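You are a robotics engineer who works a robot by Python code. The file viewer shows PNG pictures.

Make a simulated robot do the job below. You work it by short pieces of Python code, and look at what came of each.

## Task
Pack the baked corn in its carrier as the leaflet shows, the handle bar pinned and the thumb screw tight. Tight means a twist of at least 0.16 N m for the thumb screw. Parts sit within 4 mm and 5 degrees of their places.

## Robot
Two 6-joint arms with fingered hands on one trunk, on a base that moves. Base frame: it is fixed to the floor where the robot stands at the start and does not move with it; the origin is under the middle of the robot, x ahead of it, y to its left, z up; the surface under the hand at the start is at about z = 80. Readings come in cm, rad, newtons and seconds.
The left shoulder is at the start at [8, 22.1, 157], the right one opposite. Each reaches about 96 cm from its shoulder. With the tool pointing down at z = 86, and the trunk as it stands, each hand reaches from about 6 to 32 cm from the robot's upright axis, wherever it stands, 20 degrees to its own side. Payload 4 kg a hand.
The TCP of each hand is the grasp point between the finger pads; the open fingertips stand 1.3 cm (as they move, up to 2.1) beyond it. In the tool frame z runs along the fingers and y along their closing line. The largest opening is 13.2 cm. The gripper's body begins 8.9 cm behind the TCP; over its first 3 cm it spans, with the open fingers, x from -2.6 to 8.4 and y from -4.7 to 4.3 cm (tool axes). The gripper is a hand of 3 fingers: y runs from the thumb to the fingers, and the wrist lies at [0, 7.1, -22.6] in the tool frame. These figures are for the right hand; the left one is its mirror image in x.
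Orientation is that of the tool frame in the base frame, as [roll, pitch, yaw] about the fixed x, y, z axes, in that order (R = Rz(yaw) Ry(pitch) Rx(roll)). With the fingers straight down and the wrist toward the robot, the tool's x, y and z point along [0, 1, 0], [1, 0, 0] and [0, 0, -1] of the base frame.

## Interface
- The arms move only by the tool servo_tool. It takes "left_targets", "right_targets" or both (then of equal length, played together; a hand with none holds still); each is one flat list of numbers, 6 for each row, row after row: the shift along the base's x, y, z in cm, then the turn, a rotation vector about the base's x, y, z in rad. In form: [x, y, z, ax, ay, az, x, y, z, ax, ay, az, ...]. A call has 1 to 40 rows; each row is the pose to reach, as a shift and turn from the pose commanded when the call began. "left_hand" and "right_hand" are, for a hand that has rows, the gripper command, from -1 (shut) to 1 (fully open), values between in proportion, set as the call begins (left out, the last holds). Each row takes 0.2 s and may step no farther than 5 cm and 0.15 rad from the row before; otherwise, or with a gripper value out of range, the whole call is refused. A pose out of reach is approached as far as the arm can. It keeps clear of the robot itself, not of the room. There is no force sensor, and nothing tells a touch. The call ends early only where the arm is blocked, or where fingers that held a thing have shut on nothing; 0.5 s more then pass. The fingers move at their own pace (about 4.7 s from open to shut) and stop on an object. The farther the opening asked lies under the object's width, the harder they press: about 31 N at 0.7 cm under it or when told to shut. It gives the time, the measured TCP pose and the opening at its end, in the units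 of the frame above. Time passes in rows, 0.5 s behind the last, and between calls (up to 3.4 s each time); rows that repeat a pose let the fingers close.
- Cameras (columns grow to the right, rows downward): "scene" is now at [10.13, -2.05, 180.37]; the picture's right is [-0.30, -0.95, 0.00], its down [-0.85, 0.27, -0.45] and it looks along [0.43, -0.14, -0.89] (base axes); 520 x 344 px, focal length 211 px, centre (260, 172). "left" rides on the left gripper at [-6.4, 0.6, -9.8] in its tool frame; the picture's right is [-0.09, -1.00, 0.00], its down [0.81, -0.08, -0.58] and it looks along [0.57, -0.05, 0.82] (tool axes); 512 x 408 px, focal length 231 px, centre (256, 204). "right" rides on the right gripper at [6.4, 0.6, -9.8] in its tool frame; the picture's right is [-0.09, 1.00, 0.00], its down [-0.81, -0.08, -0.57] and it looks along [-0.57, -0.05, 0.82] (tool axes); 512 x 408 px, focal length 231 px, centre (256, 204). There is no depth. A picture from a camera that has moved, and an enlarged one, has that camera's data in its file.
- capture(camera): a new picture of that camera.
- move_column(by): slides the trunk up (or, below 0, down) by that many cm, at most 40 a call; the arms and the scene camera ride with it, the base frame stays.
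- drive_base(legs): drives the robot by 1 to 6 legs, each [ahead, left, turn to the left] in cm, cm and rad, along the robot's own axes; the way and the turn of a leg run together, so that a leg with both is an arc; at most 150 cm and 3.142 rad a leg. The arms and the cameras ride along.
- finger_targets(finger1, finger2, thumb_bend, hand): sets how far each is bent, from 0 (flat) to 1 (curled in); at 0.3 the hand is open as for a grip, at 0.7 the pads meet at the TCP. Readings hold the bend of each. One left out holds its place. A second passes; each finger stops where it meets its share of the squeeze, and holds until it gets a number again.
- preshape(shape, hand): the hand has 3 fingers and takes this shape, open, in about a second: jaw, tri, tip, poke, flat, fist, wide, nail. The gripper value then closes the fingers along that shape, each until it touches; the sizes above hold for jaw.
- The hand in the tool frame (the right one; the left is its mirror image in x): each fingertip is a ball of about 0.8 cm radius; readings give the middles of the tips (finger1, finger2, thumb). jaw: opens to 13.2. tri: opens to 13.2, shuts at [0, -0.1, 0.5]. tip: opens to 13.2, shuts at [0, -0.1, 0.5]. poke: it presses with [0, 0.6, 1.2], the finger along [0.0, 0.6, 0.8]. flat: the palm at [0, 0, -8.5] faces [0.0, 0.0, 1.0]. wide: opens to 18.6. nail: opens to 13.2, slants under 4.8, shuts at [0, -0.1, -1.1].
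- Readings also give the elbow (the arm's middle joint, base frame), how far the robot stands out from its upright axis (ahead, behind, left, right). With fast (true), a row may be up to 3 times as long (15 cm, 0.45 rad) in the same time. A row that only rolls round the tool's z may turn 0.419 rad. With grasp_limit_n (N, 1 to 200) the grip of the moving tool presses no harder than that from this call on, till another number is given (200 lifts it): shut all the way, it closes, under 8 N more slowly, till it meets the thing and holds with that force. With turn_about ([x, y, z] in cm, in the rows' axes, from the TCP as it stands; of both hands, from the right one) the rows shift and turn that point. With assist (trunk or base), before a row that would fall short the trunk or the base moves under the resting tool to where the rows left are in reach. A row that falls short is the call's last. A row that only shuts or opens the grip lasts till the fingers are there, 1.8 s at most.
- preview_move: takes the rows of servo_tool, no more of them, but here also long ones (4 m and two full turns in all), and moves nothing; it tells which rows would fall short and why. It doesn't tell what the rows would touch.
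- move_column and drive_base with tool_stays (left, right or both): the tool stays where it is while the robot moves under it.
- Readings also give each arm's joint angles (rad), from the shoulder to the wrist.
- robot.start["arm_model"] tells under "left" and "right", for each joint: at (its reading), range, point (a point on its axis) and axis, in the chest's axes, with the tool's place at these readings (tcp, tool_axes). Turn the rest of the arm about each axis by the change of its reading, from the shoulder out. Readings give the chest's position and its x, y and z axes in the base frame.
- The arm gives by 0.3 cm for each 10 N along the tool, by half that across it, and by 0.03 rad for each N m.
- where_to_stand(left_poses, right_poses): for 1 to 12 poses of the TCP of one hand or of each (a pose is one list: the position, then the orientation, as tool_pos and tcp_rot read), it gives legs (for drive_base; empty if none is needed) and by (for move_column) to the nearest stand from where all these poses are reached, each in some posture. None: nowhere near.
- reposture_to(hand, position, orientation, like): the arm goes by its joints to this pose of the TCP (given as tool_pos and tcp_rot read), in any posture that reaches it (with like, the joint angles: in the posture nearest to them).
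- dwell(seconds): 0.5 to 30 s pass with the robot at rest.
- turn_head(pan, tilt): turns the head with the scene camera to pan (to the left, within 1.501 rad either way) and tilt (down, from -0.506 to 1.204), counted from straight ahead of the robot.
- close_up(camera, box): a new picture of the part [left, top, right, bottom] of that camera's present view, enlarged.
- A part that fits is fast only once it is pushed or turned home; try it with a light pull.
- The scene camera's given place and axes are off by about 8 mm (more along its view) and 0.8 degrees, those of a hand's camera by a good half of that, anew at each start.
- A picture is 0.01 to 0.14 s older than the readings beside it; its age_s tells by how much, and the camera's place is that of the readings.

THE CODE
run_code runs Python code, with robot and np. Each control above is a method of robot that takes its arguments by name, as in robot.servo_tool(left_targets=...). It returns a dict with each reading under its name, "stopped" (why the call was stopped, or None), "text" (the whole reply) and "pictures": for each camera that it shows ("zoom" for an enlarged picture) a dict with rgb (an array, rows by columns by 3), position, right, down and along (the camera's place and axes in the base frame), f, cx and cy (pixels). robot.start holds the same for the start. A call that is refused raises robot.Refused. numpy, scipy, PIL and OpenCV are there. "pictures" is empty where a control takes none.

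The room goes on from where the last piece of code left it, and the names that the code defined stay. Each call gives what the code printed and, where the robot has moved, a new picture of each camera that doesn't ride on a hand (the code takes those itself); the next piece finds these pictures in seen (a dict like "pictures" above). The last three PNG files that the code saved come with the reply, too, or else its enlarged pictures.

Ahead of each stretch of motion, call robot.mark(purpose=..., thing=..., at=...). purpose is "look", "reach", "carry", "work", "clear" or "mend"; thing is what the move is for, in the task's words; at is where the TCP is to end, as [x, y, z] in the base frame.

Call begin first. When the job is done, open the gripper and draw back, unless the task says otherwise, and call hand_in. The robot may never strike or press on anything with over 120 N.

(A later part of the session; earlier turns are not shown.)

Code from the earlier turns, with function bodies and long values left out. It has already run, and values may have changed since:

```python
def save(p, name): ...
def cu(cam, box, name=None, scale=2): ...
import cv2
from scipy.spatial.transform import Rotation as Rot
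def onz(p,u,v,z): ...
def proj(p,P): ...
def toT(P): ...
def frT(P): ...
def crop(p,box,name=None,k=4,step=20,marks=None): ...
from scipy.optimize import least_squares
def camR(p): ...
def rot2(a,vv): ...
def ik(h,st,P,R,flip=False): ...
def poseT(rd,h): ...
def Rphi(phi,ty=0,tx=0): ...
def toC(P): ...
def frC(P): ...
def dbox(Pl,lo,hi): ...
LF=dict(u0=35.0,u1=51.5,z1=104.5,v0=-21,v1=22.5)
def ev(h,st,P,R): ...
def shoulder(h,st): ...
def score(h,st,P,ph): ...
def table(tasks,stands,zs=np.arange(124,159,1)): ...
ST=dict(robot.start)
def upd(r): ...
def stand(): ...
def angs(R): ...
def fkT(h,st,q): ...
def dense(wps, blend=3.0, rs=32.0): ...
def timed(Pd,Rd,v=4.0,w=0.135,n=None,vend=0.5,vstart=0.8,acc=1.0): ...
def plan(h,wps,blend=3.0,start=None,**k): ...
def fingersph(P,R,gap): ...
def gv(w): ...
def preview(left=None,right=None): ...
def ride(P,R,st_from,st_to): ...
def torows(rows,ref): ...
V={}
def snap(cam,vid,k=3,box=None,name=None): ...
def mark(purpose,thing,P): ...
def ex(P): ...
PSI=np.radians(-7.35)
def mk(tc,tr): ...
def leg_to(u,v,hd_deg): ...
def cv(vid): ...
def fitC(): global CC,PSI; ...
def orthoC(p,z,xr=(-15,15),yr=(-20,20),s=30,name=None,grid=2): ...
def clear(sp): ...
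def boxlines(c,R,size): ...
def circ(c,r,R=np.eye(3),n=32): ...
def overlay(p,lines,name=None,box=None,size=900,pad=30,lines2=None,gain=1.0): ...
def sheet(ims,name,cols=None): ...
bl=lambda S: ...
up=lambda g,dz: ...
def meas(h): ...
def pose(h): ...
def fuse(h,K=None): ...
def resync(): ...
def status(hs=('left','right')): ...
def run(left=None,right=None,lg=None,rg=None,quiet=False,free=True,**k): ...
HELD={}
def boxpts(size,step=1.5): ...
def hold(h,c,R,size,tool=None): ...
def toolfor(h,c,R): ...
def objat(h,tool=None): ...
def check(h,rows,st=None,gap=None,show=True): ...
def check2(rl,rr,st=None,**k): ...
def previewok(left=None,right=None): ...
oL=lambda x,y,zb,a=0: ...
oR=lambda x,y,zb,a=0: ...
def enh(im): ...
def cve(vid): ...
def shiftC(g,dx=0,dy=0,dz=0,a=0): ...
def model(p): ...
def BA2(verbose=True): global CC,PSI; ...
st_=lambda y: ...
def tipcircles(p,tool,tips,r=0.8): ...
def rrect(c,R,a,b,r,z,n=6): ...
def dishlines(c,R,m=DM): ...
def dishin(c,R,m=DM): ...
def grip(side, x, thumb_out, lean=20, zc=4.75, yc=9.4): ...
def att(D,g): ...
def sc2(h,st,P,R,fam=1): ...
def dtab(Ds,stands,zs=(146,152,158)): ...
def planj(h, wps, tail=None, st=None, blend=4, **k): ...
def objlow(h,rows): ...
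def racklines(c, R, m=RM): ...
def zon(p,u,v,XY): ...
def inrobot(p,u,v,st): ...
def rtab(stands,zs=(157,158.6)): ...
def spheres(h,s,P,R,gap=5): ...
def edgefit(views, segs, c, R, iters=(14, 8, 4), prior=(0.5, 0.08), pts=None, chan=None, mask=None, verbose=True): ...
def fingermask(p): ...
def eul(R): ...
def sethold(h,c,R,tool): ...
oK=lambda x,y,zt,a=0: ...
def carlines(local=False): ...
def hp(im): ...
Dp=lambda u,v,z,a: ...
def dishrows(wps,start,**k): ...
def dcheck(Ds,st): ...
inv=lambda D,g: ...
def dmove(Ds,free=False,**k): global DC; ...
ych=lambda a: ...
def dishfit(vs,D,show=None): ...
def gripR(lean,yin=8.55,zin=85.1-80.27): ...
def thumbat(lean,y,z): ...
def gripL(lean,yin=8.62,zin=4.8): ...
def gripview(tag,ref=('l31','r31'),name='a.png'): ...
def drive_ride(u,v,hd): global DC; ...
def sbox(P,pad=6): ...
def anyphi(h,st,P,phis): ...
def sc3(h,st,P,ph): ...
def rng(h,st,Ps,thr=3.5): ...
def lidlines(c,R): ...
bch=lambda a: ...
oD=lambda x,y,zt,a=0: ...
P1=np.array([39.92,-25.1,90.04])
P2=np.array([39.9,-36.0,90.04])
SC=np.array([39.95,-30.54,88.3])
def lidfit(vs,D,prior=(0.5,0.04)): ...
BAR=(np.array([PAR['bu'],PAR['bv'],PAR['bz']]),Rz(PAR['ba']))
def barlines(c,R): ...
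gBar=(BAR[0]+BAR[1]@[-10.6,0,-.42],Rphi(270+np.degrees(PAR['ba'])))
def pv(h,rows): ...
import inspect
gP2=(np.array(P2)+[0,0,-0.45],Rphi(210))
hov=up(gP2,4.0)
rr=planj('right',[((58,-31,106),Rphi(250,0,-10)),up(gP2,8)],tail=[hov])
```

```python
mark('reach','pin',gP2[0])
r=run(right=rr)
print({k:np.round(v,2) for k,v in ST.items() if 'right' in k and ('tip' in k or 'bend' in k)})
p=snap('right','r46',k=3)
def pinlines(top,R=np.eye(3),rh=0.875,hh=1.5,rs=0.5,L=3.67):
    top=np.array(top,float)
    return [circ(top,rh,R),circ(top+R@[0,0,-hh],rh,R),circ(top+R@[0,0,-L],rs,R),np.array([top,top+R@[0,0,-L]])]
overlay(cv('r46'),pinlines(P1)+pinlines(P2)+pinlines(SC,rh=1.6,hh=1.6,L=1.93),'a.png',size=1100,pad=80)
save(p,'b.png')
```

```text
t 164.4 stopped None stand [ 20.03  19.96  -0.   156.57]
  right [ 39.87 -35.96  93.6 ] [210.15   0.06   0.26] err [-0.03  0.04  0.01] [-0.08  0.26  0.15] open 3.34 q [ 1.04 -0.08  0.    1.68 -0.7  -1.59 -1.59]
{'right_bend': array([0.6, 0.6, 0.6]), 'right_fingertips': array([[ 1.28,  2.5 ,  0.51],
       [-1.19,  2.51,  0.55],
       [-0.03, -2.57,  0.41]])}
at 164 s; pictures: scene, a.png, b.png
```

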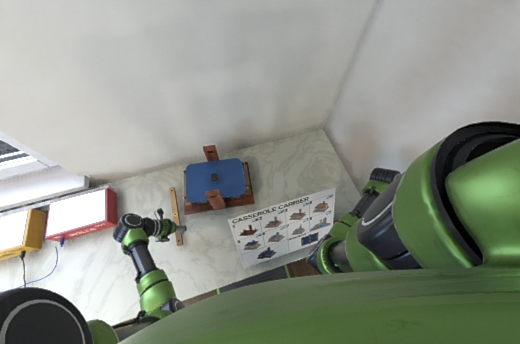

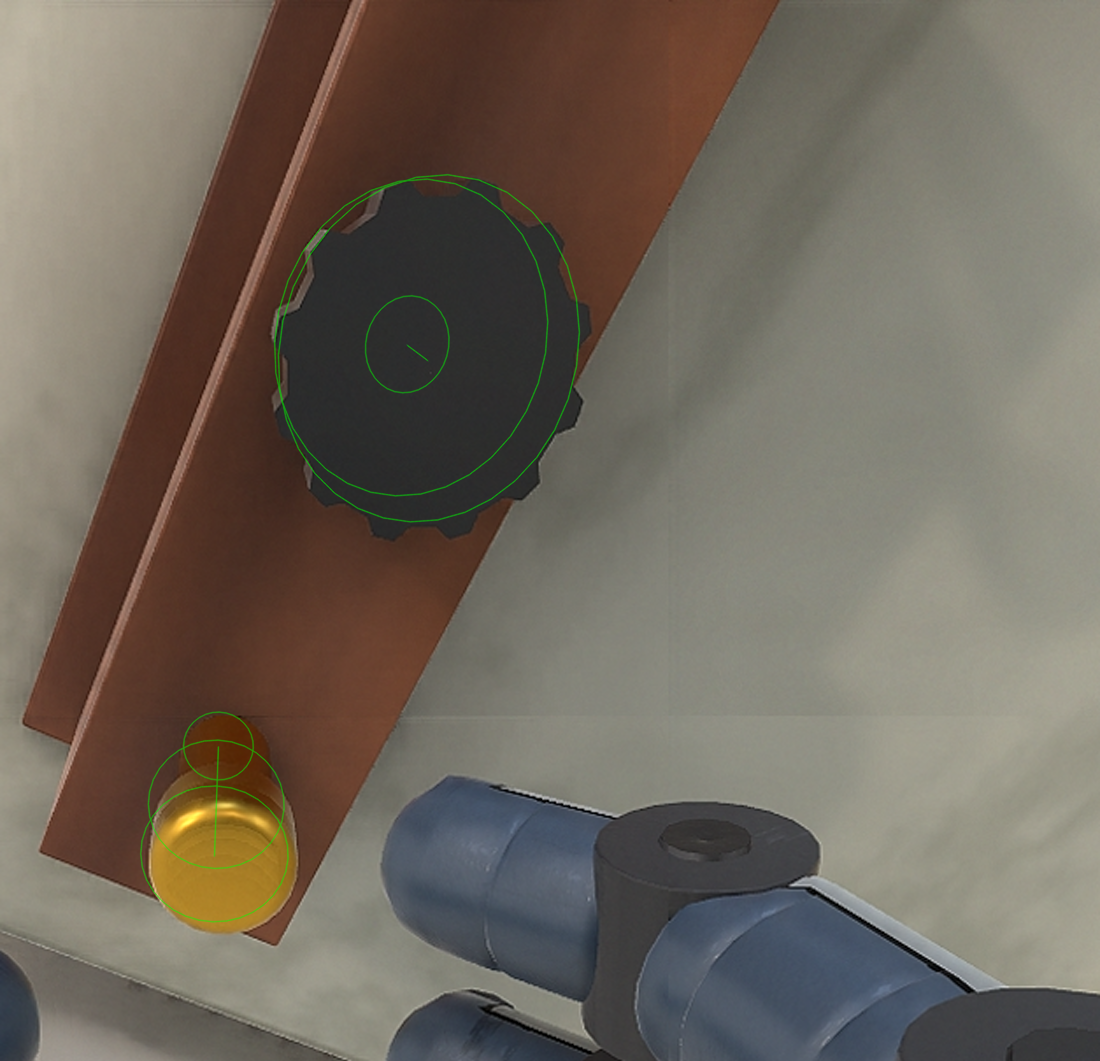

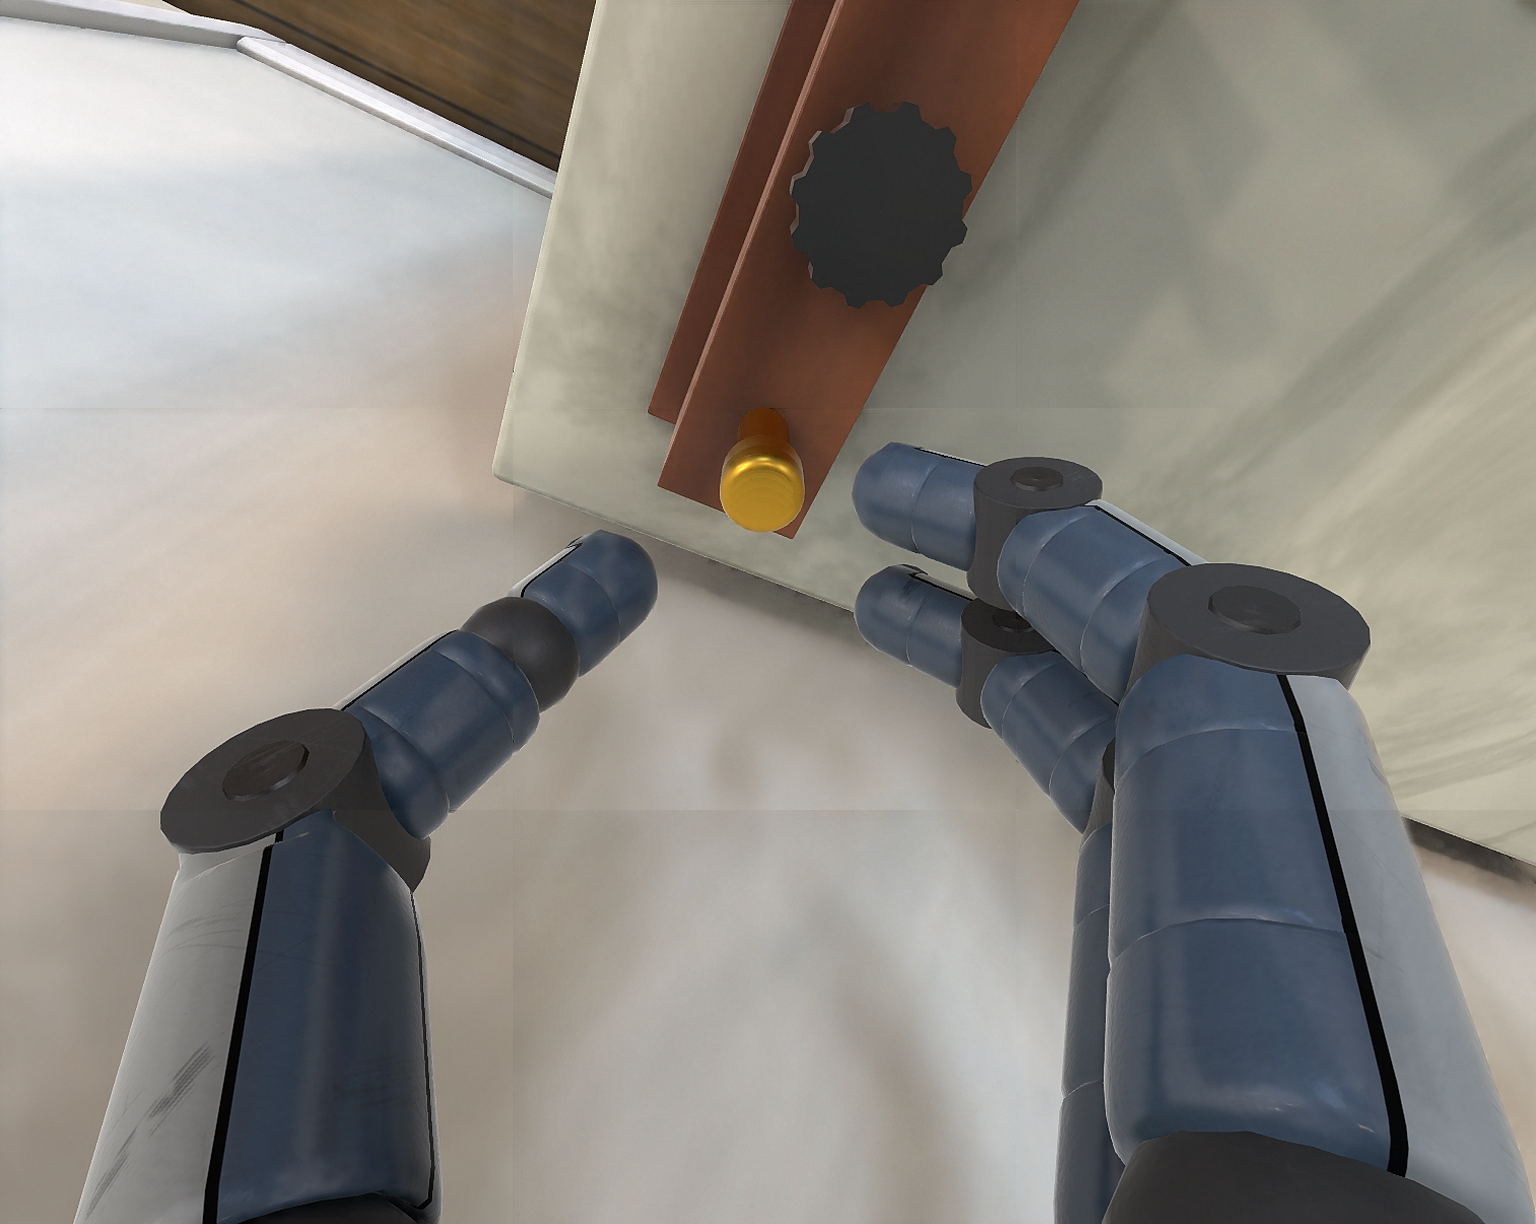

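```python
z=cu('right',[222,124,286,188],'a.png',2)
print(list(V.keys()))
p=cv('r46')
print('screw',toT(onz(p,880,204,88.3)),toT(onz(p,880,204,88.5)))
print('pin',toT(onz(p,762,492,90.04)),toT(onz(p,762,490,89.8)),toT(onz(p,765,432,86.37)))
```

```text
['l1', 'r1', 's1', 'r2', 's2', 's2c', 'l0', 'r0', 's0', 'l3', 'r3', 's3', 'l4', 'r4', 'l5', 'r5', 's5', 'l6', 'r6', 's6', 'l7', 'r7', 's7', 's7d', 'l8', 'r8', 's8', 'l9', 'l10', 's10', 's11', 'l11', 'l12', 's12', 'l13', 's13', 'l14', 's14', 'l15', 'l16', 'l17', 'l18', 'l19', 'l20', 'l21', 's21', 'l22', 's22', 'l23', 's23', 'l24', 'r24', 's24', 'l25', 'r25', 'l26', 'r26', 'l27', 'r27', 's27', 'l28', 'r28', 's28', 'l29', 'r29', 'l30', 'r30', 'l31', 'r31', 's31', 'l32', 'r32', 'l33', 'r33', 'l34', 'r34', 's34', 'l35', 'r35', 's35', 'l36', 'r36', 's36', 'l37', 'r37', 's37', 's38', 'l39', 's39', 'l40', 'l41', 's41', 'l42', 's42', 'l43', 's43', 'r44', 'l44', 's44', 's45', 'l45', 'r45', 'r46']
screw [ 39.958 -30.509  88.3  ] [ 39.926 -30.506  88.5  ]
pin [ 40.027 -36.041  90.04 ] [ 40.052 -36.103  89.8  ] [ 40.095 -36.096  86.37 ]
at 164 s; pictures: a.png
```

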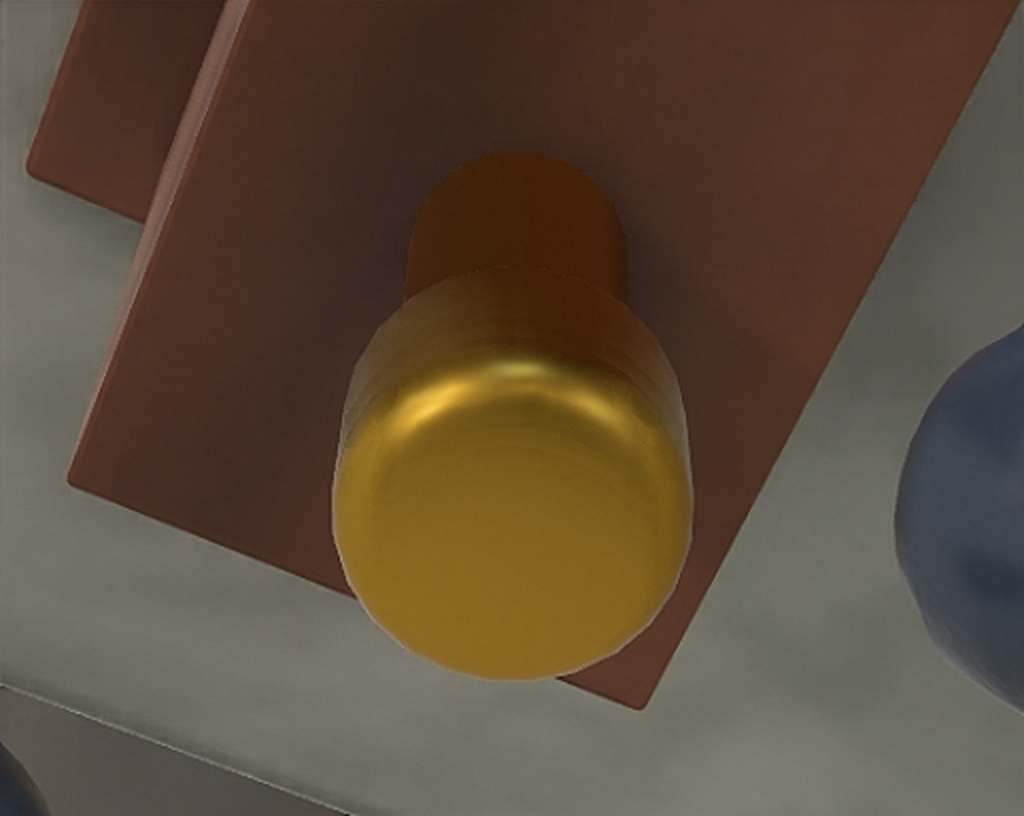

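```python
z['cam']='right'; z['tool']=pose('right'); V['r46z']=z; p=cv('r46z')
def fitcirc(p,pts,z0=None,xy=None,r=None):
    pts=np.array(pts,float)
    def un(x):
        x=list(x); zz=z0 if z0 is not None else x.pop(0); c=xy if xy is not None else (x.pop(0),x.pop(0)); rr_=r if r is not None else x.pop(0); return zz,np.array(c),rr_
    def res(x):
        zz,c,rr_=un(x); return [np.linalg.norm(toT(onz(p,u,v,zz))[:2]-c)-rr_ for u,v in pts]
    zi=z0 if z0 is not None else 89
    c0=np.mean([toT(onz(p,u,v,zi))[:2] for u,v in pts],0)
    x0=([] if z0 is not None else [zi])+([] if xy is not None else list(c0))+([] if r is not None else [0.8])
    s=least_squares(res,x0); return un(s.x),np.abs(s.fun).max()
o=fitcirc(p,np.array([(408,255),(420,212),(455,172),(520,152),(585,173),(617,215),(627,255)])/2,z0=86.37); print(o)
c=o[0][1]
print(fitcirc(p,np.array([(345,400),(375,330),(405,300),(460,273),(520,266),(580,277),(630,305),(660,340),(685,400)])/2,xy=c))
print(fitcirc(p,np.array([(333,510),(347,585),(390,642),(445,672),(510,682),(570,673),(630,643),(675,585),(693,510)])/2,xy=c))
print(fitcirc(p,np.array([(333,510),(347,585),(390,642),(445,672),(510,682),(570,673),(630,643),(675,585),(693,510)])/2,z0=89.8))
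```

```text
((86.37, array([ 40.071, -36.141]), np.float64(0.6508381987602642)), np.float64(0.007360598554576825))
((np.float64(88.84943444577362), array([ 40.071, -36.141]), np.float64(0.9086803661650013)), np.float64(0.007972608986834384))
((np.float64(89.96725122154717), array([ 40.071, -36.141]), np.float64(0.8931110938381618)), np.float64(0.014234067744759882))
((89.8, array([ 40.098, -36.216]), np.float64(0.9044656702583588)), np.float64(0.011671541540838049))
at 164 s; pictures: none, as the robot has not moved
```

```python
P2=np.array([40.07,-36.14,90.1])
R=Rphi(210)
gP2=(np.array([P2[0],P2[1],89.9])-R@np.array([0.03,0.28,0]),R)
rr=plan('right',[up(gP2,1.5),gP2],blend=1,v=2)
check('right',rr)
mark('reach','pin',gP2[0])
r=run(right=rr)
def pinlines(top,R=np.eye(3),L=3.0):
    top=np.array(top,float); f=lambda z:top+R@np.array([0,0,-z])
    return [circ(f(0.13),.9,R),circ(f(1.25),.9,R),circ(f(3.73),.65,R)]+([circ(f(3.73+L),.45,R)] if L else [])
p=snap('right','r47',k=4,box=[150,100,370,270])
overlay(cv('r47'),pinlines(P2,L=0),'a.png',size=1100,box=[0,0,880,680])
```

```text
right 4 rows; margin 0.43 jump 0.04 zmin 88.5 {'wall': 6.3, 'leaf': 9.1, 'upr': 40.0, 'dow': 42.3}  q_end [ 1.05 -0.06  0.    1.56 -0.7  -1.51 -1.53]
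t 165.6 stopped None stand [ 20.03  19.95  -0.   156.57]
  right [ 39.76 -36.16  89.77] [210.15   0.06   0.26] err [-0.08  0.14 -0.13] [-0.08  0.26  0.15] open 3.34 q [ 1.05 -0.06  0.    1.55 -0.7  -1.51 -1.52]
at 166 s; pictures: scene, a.png
```

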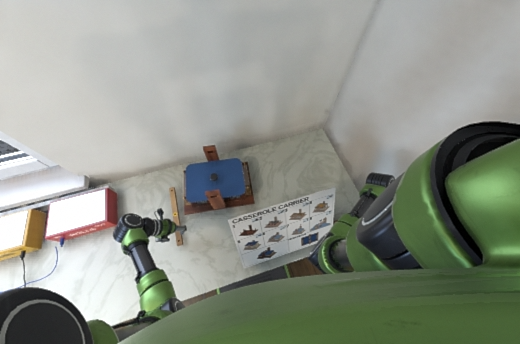

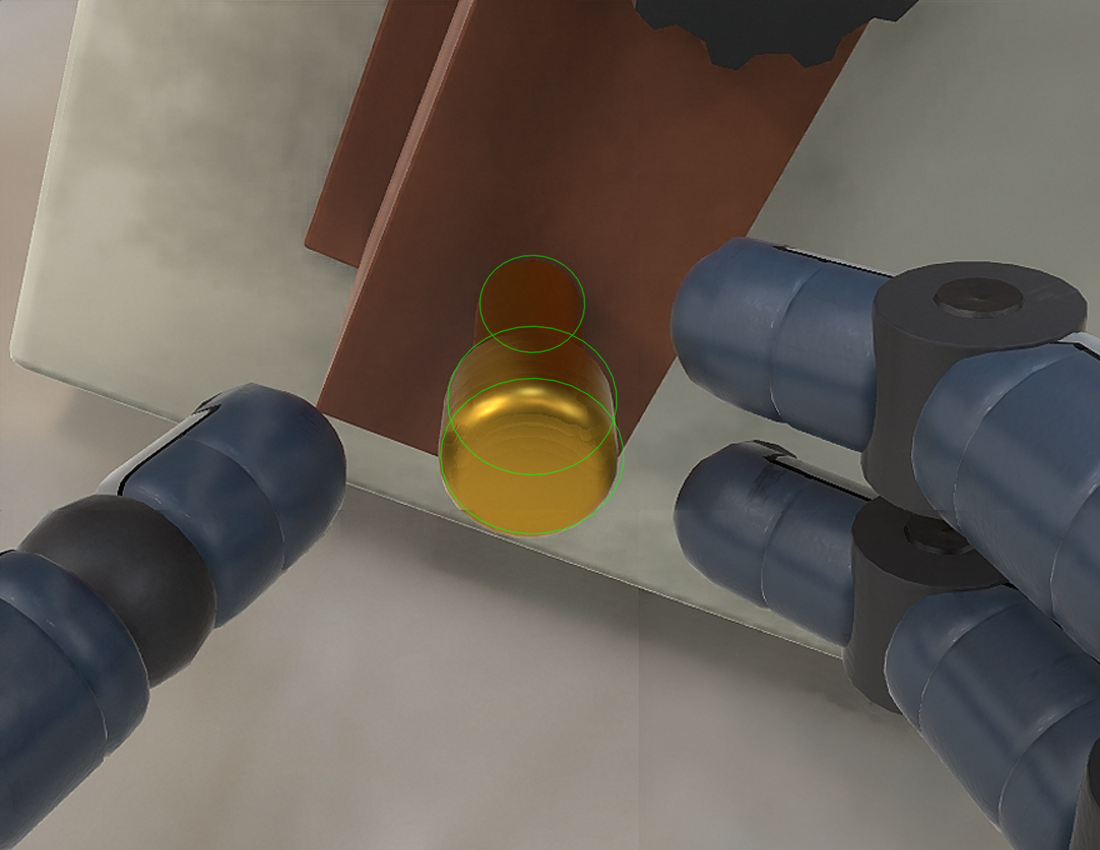

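```python
r=run(right=[pose('right')],rg=-1,grasp_limit_n=14,free=False)
print({k:np.round(v,2) for k,v in ST.items() if 'right' in k and ('tip' in k or 'bend' in k)})
p=snap('right','r48',k=4,box=[150,100,370,270])
overlay(cv('r48'),pinlines(P2,L=0),'a.png',size=1100,box=[0,0,880,680],lines2=tipcircles(cv('r48'),pose('right'),ST['right_fingertips']))
```

```text
t 167.5 stopped None stand [ 20.03  19.95  -0.   156.58]
  right [ 39.78 -36.16  89.76] [210.15   0.06   0.26] err [-0.04  0.1  -0.1 ] [-0.05  0.17  0.1 ] open 0.63 q [ 1.05 -0.06  0.    1.55 -0.7  -1.51 -1.52]
{'right_bend': array([0.67, 0.68, 0.68]), 'right_fingertips': array([[ 1.13,  1.34,  0.65],
       [-1.17,  1.02,  0.5 ],
       [ 0.05, -1.16,  0.41]])}
at 167 s; pictures: scene, a.png
```

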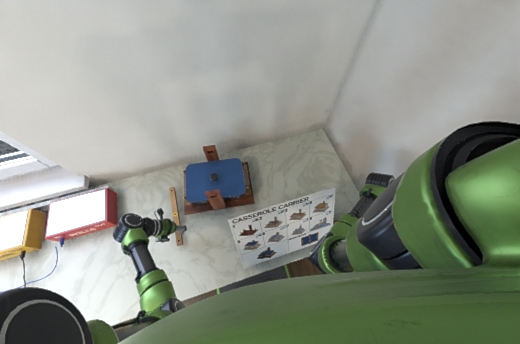

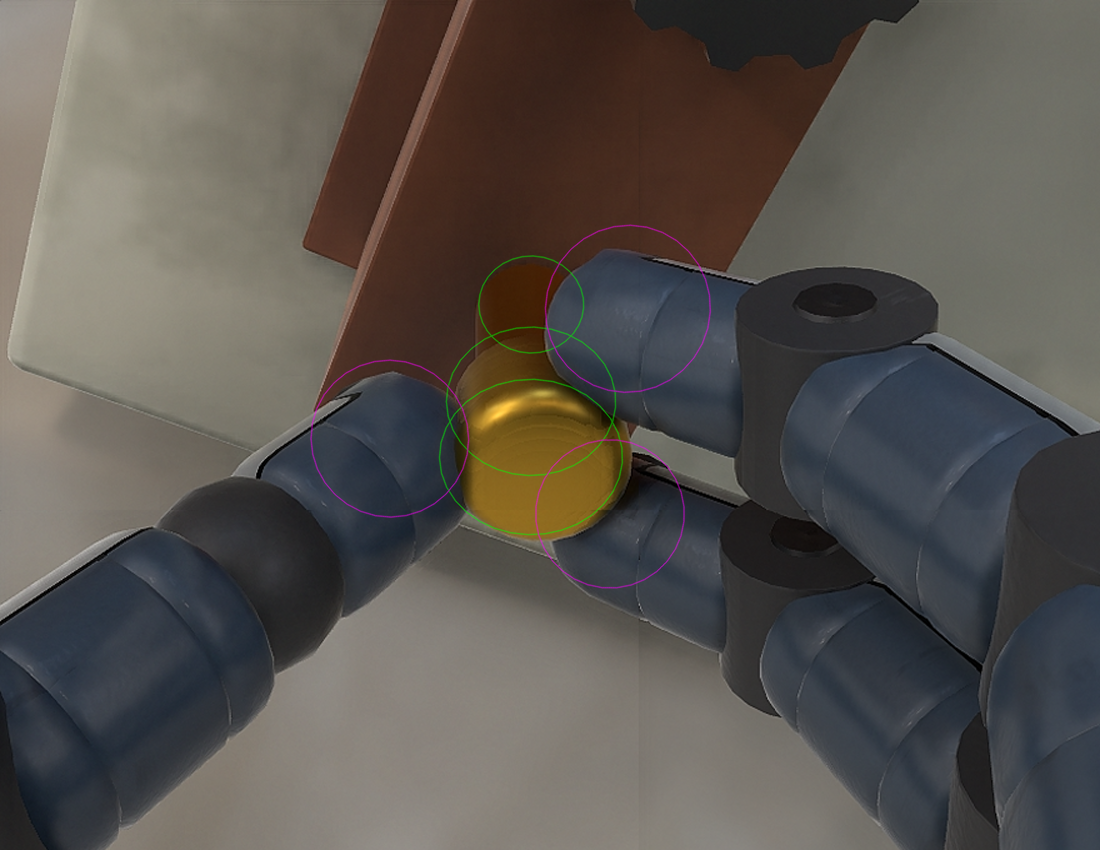

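```python
g=pose('right')
rr=plan('right',[up(g,5)],v=1.2)
mark('carry','pin',up(g,5)[0])
r=run(right=rr)
print({k:np.round(v,2) for k,v in ST.items() if 'right' in k and ('tip' in k or 'bend' in k)})
p=snap('right','r49',k=5,box=[150,100,370,270],name='a.png')
```

```text
t 168.9 stopped None stand [ 20.03  19.95  -0.   156.57]
  right [ 39.83 -36.33  94.8 ] [210.21   0.     0.09] err [ 0.02 -0.07 -0.06] [-0.02 -0.01  0.16] open 0.72 q [ 1.05 -0.08  0.    1.72 -0.7  -1.62 -1.62]
{'right_bend': array([0.67, 0.69, 0.68]), 'right_fingertips': array([[ 1.15,  1.27,  0.5 ],
       [-1.17,  1.02,  0.5 ],
       [ 0.05, -1.07,  0.35]])}
at 169 s; pictures: scene, a.png
```

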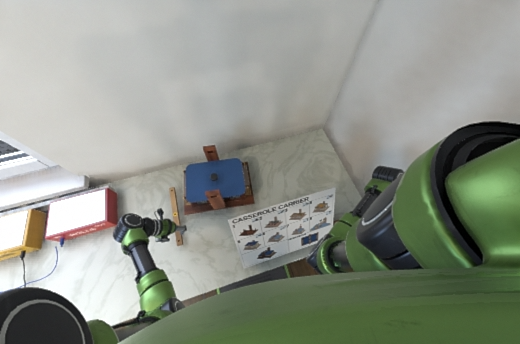

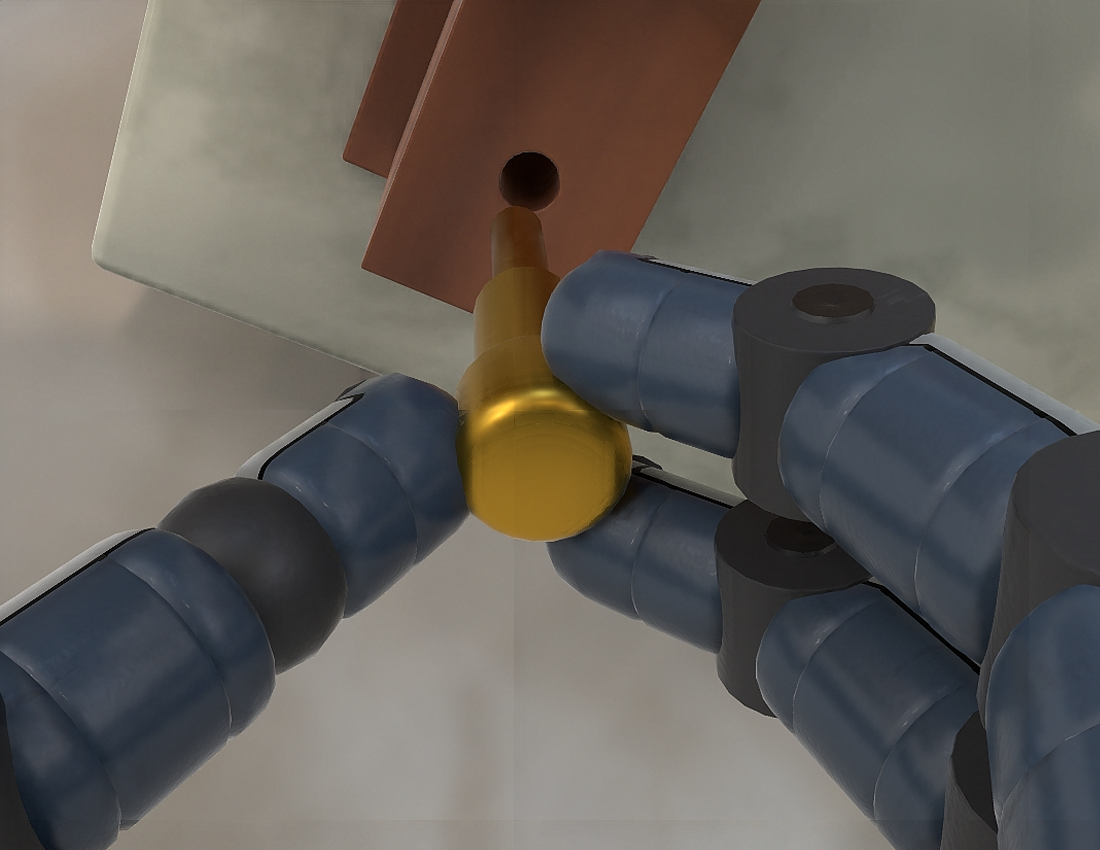

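```python
p=snap('right','r49z',k=6,box=[215,120,295,215])
crop(p,[80,30,400,550],'a.png',k=2.2,step=20)
```

```text
at 169 s; pictures: a.png
```

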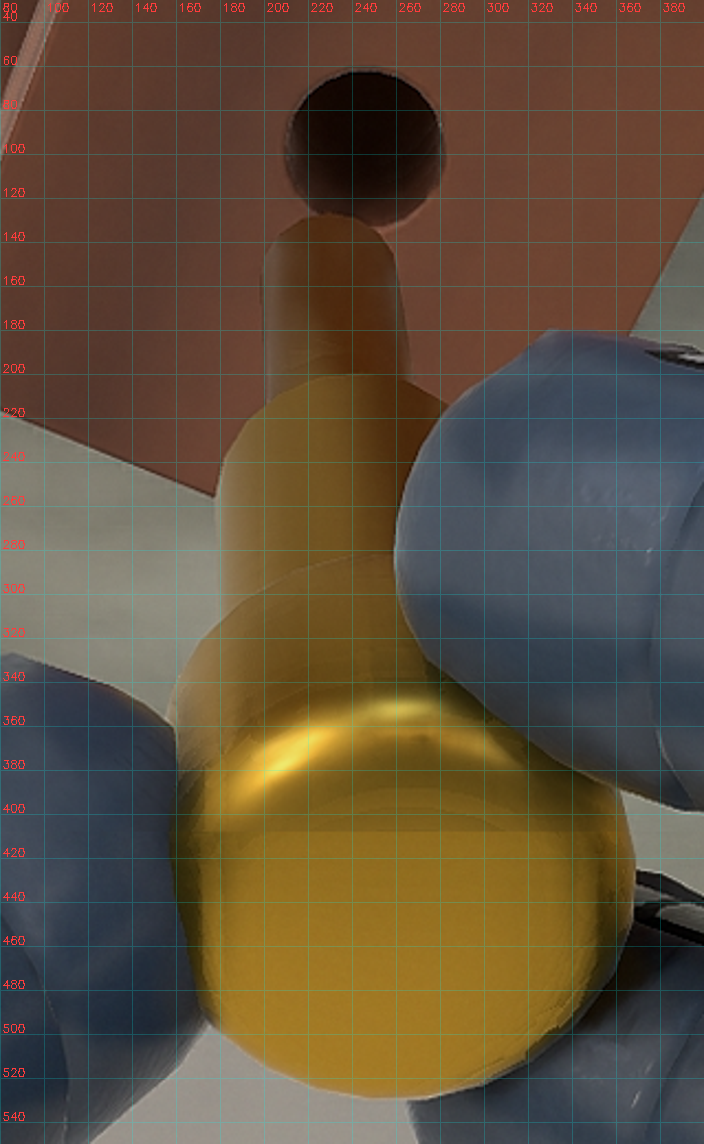

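```python
p=cv('r49z')
def rayT(p,u,v):
    d=np.array(p['along'])+np.array(p['right'])*(u-p['cx'])/p['f']+np.array(p['down'])*(v-p['cy'])/p['f']
    return toT(p['position']),toT(d/np.linalg.norm(d))
def circres(p,pts,c,n,r):
    o=[]
    for u,v in pts:
        a,d=rayT(p,u,v); X=a+d*((c-a)@n)/(d@n); o.append(np.linalg.norm(X-c)-r)
    return o
arcs=[[(368,430),(362,462),(345,488),(320,512),(290,526),(258,530),(225,525),(195,511),(175,494)],[(157,352),(165,330),(182,310),(205,295),(230,286),(255,282)],[(178,256),(183,232),(202,211),(222,202),(243,200),(265,203),(282,213)],[(199,155),(203,141),(214,130),(230,127),(245,131),(256,141),(260,152)]]
def res(x):
    top=x[:3]; R=Rot.from_rotvec([x[3],x[4],0]).as_matrix(); n=R[:,2]
    o=[]
    for a,dz,r in zip(arcs,[.13,1.25,3.73,3.73+x[5]],[.893,.908,.65,x[6]]): o+=circres(p,a,top-n*dz,n,r)
    return np.r_[np.array(o)/0.01,(x[2]-95.03)/0.05]
s=least_squares(res,[40.1,-36.1,95.1,0,0,3,.4]); print(s.x,np.degrees(s.x[3:5]),np.abs(s.fun).max())
print(fitcirc(p,[(209,98),(219,71),(246,61),(272,72),(282,98),(272,124),(220,123)],z0=86.37))
Rp=Rot.from_rotvec([s.x[3],s.x[4],0]).as_matrix()
P,Rt=pose('right'); print('in tool: top',Rt.T@(s.x[:3]-P),'axis down',Rt.T@-Rp[:,2])
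```

```text
[ 40.161 -36.062  95.09   -0.027   0.046   2.888   0.374] [-1.541  2.651] 1.861326649963435
((86.37, array([ 40.029, -36.155]), np.float64(0.4951362619139205)), np.float64(0.01101440564167594))
in tool: top [ 0.015  0.403 -0.248] axis down [-0.    -0.052  0.999]
at 169 s; pictures: none, as the robot has not moved
```

```python
hold('right',s.x[:3],Rp,(1,1,1)); HELD['right']=(HELD['right'][0],HELD['right'][1],np.array([[0,0,-z_] for z_ in np.linspace(0,6.7,8)]))
def pinlines(top,R=np.eye(3),L=2.89):
    top=np.array(top,float); f=lambda z:top+R@np.array([0,0,-z])
    return [circ(f(0.13),.893,R),circ(f(1.25),.908,R),circ(f(3.73),.65,R)]+([circ(f(3.73+L),.375,R)] if L else [])
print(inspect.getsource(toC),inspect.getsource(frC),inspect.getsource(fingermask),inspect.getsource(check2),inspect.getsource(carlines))
full=snap('right','r49f',k=1)
def simview(tool,base=cv('r49f')):
    P0,R0=base['tool']; P,R=tool; Q=R@R0.T; q=dict(base)
    q['position']=frT(P+Q@(toT(base['position'])-P0))
    for k in ['right','down','along']: q[k]=frT(Q@toT(base[k]))
    return q
ims=[]
for (x,y,zz,ph) in [(-15,-17,100,335),(-15,-17,100,320),(-13,-17,102,325),(-16,-19,103,320)]:
    tl=(frC(np.array([x,y,zz],float)),Rphi(ph)); s_=ev('right',stand(),*tl); print(tl[0],s_['margin'],s_['cl'],s_['q'].round(2))
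    ims.append(overlay(simview(tl),carlines(),box=[0,0,512,408],size=600))
sheet(ims,'a.png',2)
```

```text
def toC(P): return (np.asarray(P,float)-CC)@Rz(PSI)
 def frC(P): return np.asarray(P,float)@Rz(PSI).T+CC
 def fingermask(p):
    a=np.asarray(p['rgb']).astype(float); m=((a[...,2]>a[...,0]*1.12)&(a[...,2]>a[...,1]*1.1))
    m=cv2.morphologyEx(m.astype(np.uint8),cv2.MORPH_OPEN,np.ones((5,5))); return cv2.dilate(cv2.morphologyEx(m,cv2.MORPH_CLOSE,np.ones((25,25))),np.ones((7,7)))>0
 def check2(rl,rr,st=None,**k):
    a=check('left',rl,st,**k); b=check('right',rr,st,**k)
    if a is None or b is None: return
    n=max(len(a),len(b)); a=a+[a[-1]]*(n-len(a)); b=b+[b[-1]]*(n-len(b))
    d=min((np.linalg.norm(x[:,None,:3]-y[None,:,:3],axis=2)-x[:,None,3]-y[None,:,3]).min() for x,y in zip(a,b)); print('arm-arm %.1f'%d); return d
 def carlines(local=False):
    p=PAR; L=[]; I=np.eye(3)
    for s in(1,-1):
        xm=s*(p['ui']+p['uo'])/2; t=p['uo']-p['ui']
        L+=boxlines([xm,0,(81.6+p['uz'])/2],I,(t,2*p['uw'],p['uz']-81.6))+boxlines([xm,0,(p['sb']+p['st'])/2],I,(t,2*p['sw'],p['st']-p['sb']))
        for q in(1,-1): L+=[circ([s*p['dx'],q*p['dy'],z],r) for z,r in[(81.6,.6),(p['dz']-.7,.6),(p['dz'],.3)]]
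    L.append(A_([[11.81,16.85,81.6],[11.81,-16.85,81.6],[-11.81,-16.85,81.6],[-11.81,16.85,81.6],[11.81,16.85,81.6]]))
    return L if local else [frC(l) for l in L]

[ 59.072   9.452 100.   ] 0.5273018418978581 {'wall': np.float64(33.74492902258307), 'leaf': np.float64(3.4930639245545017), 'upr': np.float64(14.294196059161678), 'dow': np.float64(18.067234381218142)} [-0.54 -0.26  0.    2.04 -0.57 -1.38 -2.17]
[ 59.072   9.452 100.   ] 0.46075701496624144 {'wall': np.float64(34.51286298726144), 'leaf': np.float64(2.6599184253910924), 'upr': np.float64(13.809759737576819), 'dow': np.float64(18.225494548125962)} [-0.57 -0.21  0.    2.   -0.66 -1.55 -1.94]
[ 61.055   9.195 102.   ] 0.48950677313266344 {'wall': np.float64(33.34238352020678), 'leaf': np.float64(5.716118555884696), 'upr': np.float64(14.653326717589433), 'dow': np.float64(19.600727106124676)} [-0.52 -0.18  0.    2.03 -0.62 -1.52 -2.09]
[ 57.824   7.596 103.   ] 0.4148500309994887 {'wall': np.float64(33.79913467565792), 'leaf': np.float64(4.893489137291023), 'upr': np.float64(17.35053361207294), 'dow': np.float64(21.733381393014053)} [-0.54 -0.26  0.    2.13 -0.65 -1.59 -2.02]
at 169 s; pictures: a.png
```

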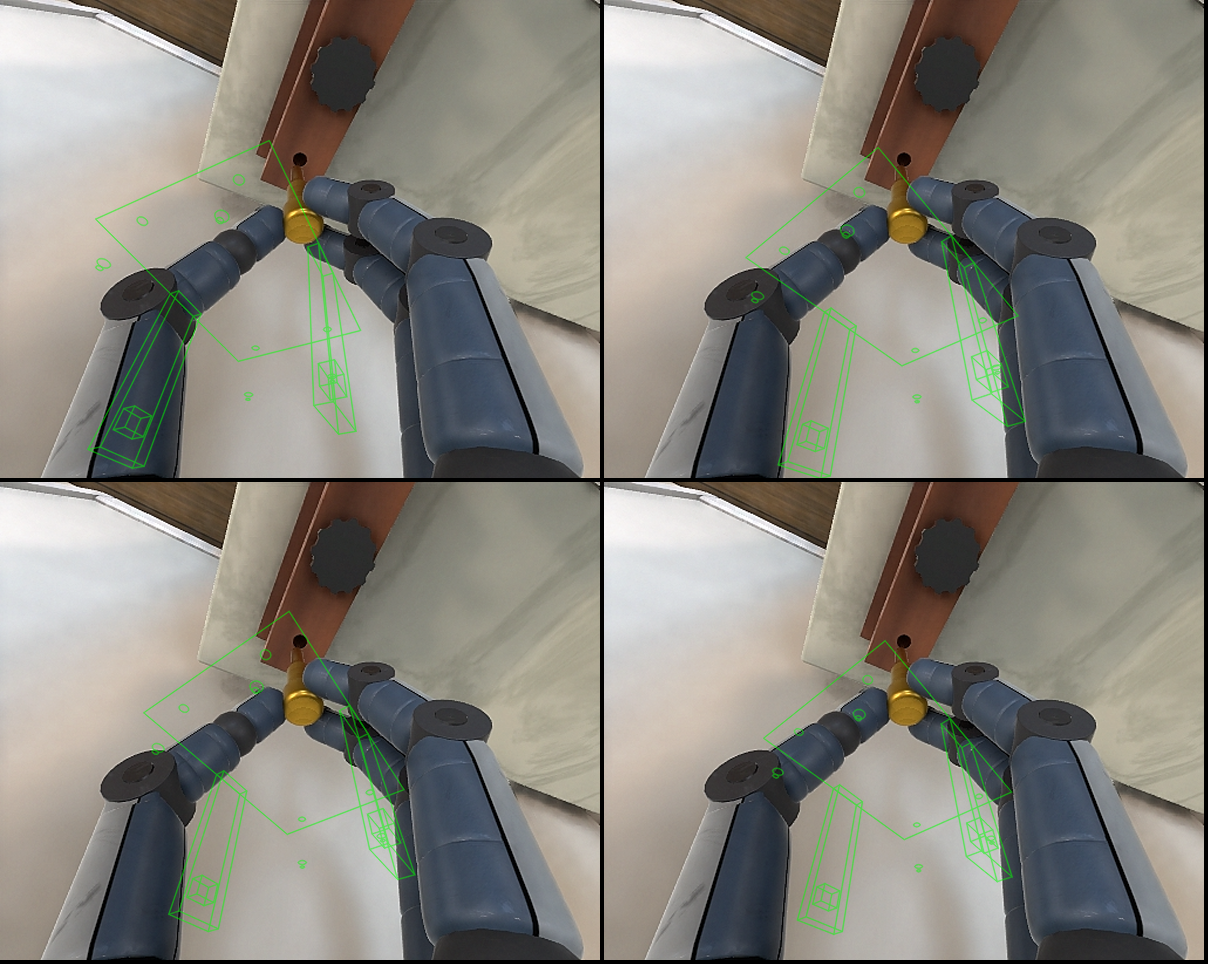

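```python
WATCH=(frC(np.array([-16.5,-20,104.])),Rphi(327))
g=pose('right')
rr=planj('right',[up(g,3),((58,-31,107),Rphi(250,0,-10)),((64,-12,106),Rphi(292,0,-5)),WATCH])
check('right',rr); previewok(right=rr)
overlay(simview(WATCH),carlines(),'a.png',box=[0,0,512,408],size=700)
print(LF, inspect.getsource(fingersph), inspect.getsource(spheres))
phC=270+np.degrees(PSI)
for x in [-40,-36,-32,-28,-26,-24,-22,-20,-16,-14.5]:
    tl=(frC(np.array([x,0,98.])),Rphi(phC)); print(x,tl[0].round(1),end=' '); check2([tl],[WATCH],gap=2.3)
```

```text
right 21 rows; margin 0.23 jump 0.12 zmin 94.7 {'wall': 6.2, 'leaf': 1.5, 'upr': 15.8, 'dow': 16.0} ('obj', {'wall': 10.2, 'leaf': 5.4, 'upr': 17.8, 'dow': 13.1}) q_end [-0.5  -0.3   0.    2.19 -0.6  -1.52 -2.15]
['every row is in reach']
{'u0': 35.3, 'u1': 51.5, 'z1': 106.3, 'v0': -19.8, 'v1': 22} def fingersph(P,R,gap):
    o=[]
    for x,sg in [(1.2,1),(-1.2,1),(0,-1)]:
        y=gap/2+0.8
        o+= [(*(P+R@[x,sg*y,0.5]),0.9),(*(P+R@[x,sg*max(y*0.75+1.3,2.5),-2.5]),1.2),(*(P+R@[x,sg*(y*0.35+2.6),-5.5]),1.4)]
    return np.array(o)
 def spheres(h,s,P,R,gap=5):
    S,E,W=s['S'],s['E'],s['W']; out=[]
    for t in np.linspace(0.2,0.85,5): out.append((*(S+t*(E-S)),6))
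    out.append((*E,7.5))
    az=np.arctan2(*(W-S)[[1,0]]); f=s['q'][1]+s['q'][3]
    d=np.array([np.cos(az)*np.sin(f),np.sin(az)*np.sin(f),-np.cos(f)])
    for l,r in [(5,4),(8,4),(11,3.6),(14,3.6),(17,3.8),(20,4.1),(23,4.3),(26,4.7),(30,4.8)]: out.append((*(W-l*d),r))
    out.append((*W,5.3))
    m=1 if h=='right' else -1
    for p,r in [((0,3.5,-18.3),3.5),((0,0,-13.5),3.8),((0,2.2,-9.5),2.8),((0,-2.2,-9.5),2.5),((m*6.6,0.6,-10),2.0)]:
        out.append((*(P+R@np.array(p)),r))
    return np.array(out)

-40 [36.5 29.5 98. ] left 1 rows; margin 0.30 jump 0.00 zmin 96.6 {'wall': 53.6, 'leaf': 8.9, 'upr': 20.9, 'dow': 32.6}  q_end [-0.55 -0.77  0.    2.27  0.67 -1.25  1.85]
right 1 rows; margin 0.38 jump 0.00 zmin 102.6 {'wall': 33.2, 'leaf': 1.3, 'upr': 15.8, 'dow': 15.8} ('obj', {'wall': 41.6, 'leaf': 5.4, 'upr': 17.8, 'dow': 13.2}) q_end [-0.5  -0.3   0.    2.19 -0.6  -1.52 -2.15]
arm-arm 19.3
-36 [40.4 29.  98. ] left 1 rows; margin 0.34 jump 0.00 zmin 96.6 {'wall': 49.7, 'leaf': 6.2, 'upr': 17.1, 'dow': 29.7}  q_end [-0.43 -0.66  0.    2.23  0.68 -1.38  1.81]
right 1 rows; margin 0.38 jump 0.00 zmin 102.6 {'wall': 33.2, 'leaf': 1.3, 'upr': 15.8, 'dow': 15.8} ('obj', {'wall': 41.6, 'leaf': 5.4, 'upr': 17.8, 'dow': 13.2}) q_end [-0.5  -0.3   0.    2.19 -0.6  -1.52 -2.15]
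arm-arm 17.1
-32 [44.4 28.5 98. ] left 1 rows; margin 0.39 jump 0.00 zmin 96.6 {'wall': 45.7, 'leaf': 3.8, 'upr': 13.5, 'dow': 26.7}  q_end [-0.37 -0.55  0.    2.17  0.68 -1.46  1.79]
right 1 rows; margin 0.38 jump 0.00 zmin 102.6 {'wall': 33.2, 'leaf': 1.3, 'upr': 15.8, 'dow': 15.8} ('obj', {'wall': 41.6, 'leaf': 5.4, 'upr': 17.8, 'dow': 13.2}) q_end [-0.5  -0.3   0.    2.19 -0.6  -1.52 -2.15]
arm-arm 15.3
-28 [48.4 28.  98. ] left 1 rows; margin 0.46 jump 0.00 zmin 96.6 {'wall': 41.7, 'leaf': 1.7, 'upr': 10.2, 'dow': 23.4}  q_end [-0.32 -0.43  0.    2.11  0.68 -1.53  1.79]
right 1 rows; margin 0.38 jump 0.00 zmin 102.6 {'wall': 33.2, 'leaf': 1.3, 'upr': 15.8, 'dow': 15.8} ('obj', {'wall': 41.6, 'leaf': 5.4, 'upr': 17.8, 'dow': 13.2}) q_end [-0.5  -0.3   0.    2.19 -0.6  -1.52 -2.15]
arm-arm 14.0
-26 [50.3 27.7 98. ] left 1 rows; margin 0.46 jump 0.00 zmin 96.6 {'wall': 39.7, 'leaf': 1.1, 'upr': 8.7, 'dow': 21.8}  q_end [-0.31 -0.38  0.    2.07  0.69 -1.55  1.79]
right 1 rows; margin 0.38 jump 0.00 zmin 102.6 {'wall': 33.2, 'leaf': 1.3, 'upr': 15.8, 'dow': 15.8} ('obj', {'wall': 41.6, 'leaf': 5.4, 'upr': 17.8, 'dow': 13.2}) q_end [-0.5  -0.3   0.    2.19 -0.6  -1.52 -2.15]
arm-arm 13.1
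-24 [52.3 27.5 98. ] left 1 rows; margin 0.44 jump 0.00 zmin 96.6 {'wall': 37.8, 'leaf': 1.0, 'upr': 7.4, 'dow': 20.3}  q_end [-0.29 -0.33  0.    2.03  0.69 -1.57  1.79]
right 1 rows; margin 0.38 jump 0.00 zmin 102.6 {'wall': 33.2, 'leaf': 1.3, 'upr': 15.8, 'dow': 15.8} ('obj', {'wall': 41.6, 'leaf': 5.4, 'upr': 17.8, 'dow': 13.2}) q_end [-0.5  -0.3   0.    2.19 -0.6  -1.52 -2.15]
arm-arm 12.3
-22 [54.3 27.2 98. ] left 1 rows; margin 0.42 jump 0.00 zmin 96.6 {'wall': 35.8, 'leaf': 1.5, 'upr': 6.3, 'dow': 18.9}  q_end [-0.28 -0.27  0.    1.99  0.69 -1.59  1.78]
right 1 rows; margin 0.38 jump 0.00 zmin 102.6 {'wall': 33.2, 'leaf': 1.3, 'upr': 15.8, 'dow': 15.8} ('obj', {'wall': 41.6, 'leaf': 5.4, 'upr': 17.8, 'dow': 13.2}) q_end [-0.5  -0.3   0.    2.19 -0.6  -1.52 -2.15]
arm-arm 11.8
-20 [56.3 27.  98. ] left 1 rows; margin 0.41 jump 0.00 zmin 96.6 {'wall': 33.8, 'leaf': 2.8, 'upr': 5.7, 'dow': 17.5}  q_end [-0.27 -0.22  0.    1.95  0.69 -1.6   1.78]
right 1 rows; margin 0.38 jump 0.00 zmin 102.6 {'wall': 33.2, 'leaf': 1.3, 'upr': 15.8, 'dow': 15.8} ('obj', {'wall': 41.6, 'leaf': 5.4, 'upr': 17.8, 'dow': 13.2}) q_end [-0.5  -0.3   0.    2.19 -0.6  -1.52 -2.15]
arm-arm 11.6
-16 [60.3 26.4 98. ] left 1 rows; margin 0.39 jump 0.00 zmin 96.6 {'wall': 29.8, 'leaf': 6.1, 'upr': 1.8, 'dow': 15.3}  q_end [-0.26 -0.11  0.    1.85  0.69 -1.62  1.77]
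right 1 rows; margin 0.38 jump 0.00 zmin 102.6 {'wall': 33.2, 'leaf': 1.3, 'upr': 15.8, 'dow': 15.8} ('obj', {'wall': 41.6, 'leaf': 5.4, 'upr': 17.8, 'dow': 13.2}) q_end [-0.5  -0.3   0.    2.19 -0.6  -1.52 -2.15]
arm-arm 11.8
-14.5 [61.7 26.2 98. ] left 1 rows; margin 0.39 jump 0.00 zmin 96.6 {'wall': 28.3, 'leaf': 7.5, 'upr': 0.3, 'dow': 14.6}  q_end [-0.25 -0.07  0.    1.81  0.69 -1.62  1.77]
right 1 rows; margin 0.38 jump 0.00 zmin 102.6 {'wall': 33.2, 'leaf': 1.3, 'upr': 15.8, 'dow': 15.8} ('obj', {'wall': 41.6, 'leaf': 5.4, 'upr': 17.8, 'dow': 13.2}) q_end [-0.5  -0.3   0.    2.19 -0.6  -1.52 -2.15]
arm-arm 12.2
at 169 s; pictures: scene, a.png
```

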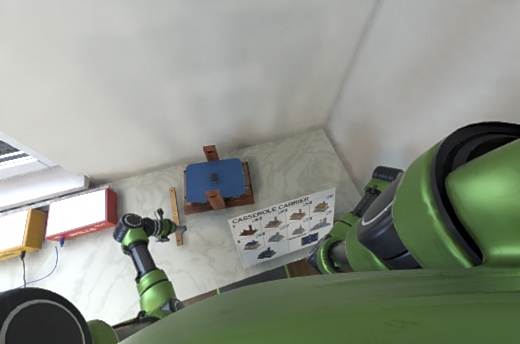

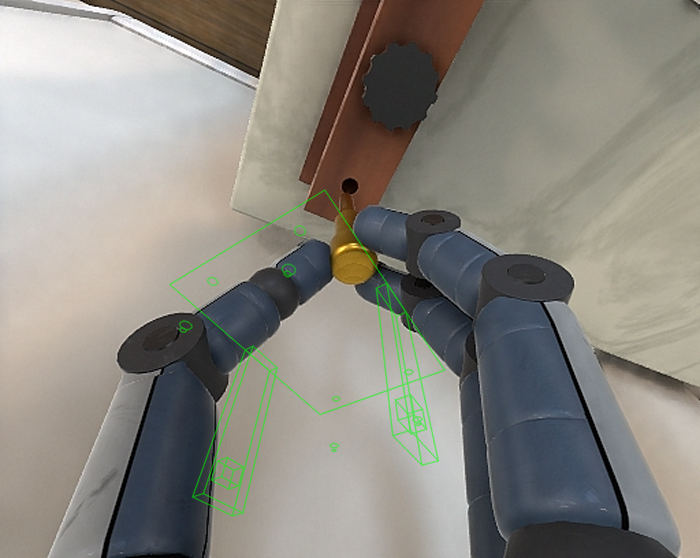

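```python
Lc=np.array([51.5,22,106.3])
ims=[];cand=[]
p=snap('scene','s49',k=5,box=sbox([np.array([Lc])],pad=25))
for vid in V:
    try: p=cv(vid)
    except Exception as e: continue
    W=frT(Lc); 
    if (W-p['position'])@p['along']<3: continue
    u,v=proj(p,W); H,Wd=p['rgb'].shape[:2]
    if 20<u<Wd-20 and 20<v<H-20:
        d=np.linalg.norm(W-p['position']); m=max(20,p['f']*4/d)
        im=crop(p,[u-m,v-m,u+m,v+m],k=400/(2*m),step=20,marks=[(u,v)]); cv2.putText(im,vid,(150,380),0,0.8,(255,0,0),2); ims.append(cv2.resize(im,(400,400))); print(vid,toT(p['position']).round(0),round(u),round(v))
sheet(ims[:16],'a.png',4)
```

```text
s1 [ 10.   2. 181.] 745 411
s2 [ 34.  20. 181.] 954 678
s0 [ 10.   2. 181.] 746 412
s3 [ 34.  20. 181.] 954 678
s14 [ 34.  20. 181.] 875 496
l34 [ 65.  38. 117.] 92 1101
r34 [ 86.   5. 117.] 1490 325
s39 [ 30.  18. 180.] 678 483
l41 [ 82.  24. 114.] 870 1190
s44 [ 30.  18. 180.] 389 481
s45 [ 30.  18. 180.] 456 436
s49 [ 30.  18. 180.] 129 125
at 169 s; pictures: a.png
```

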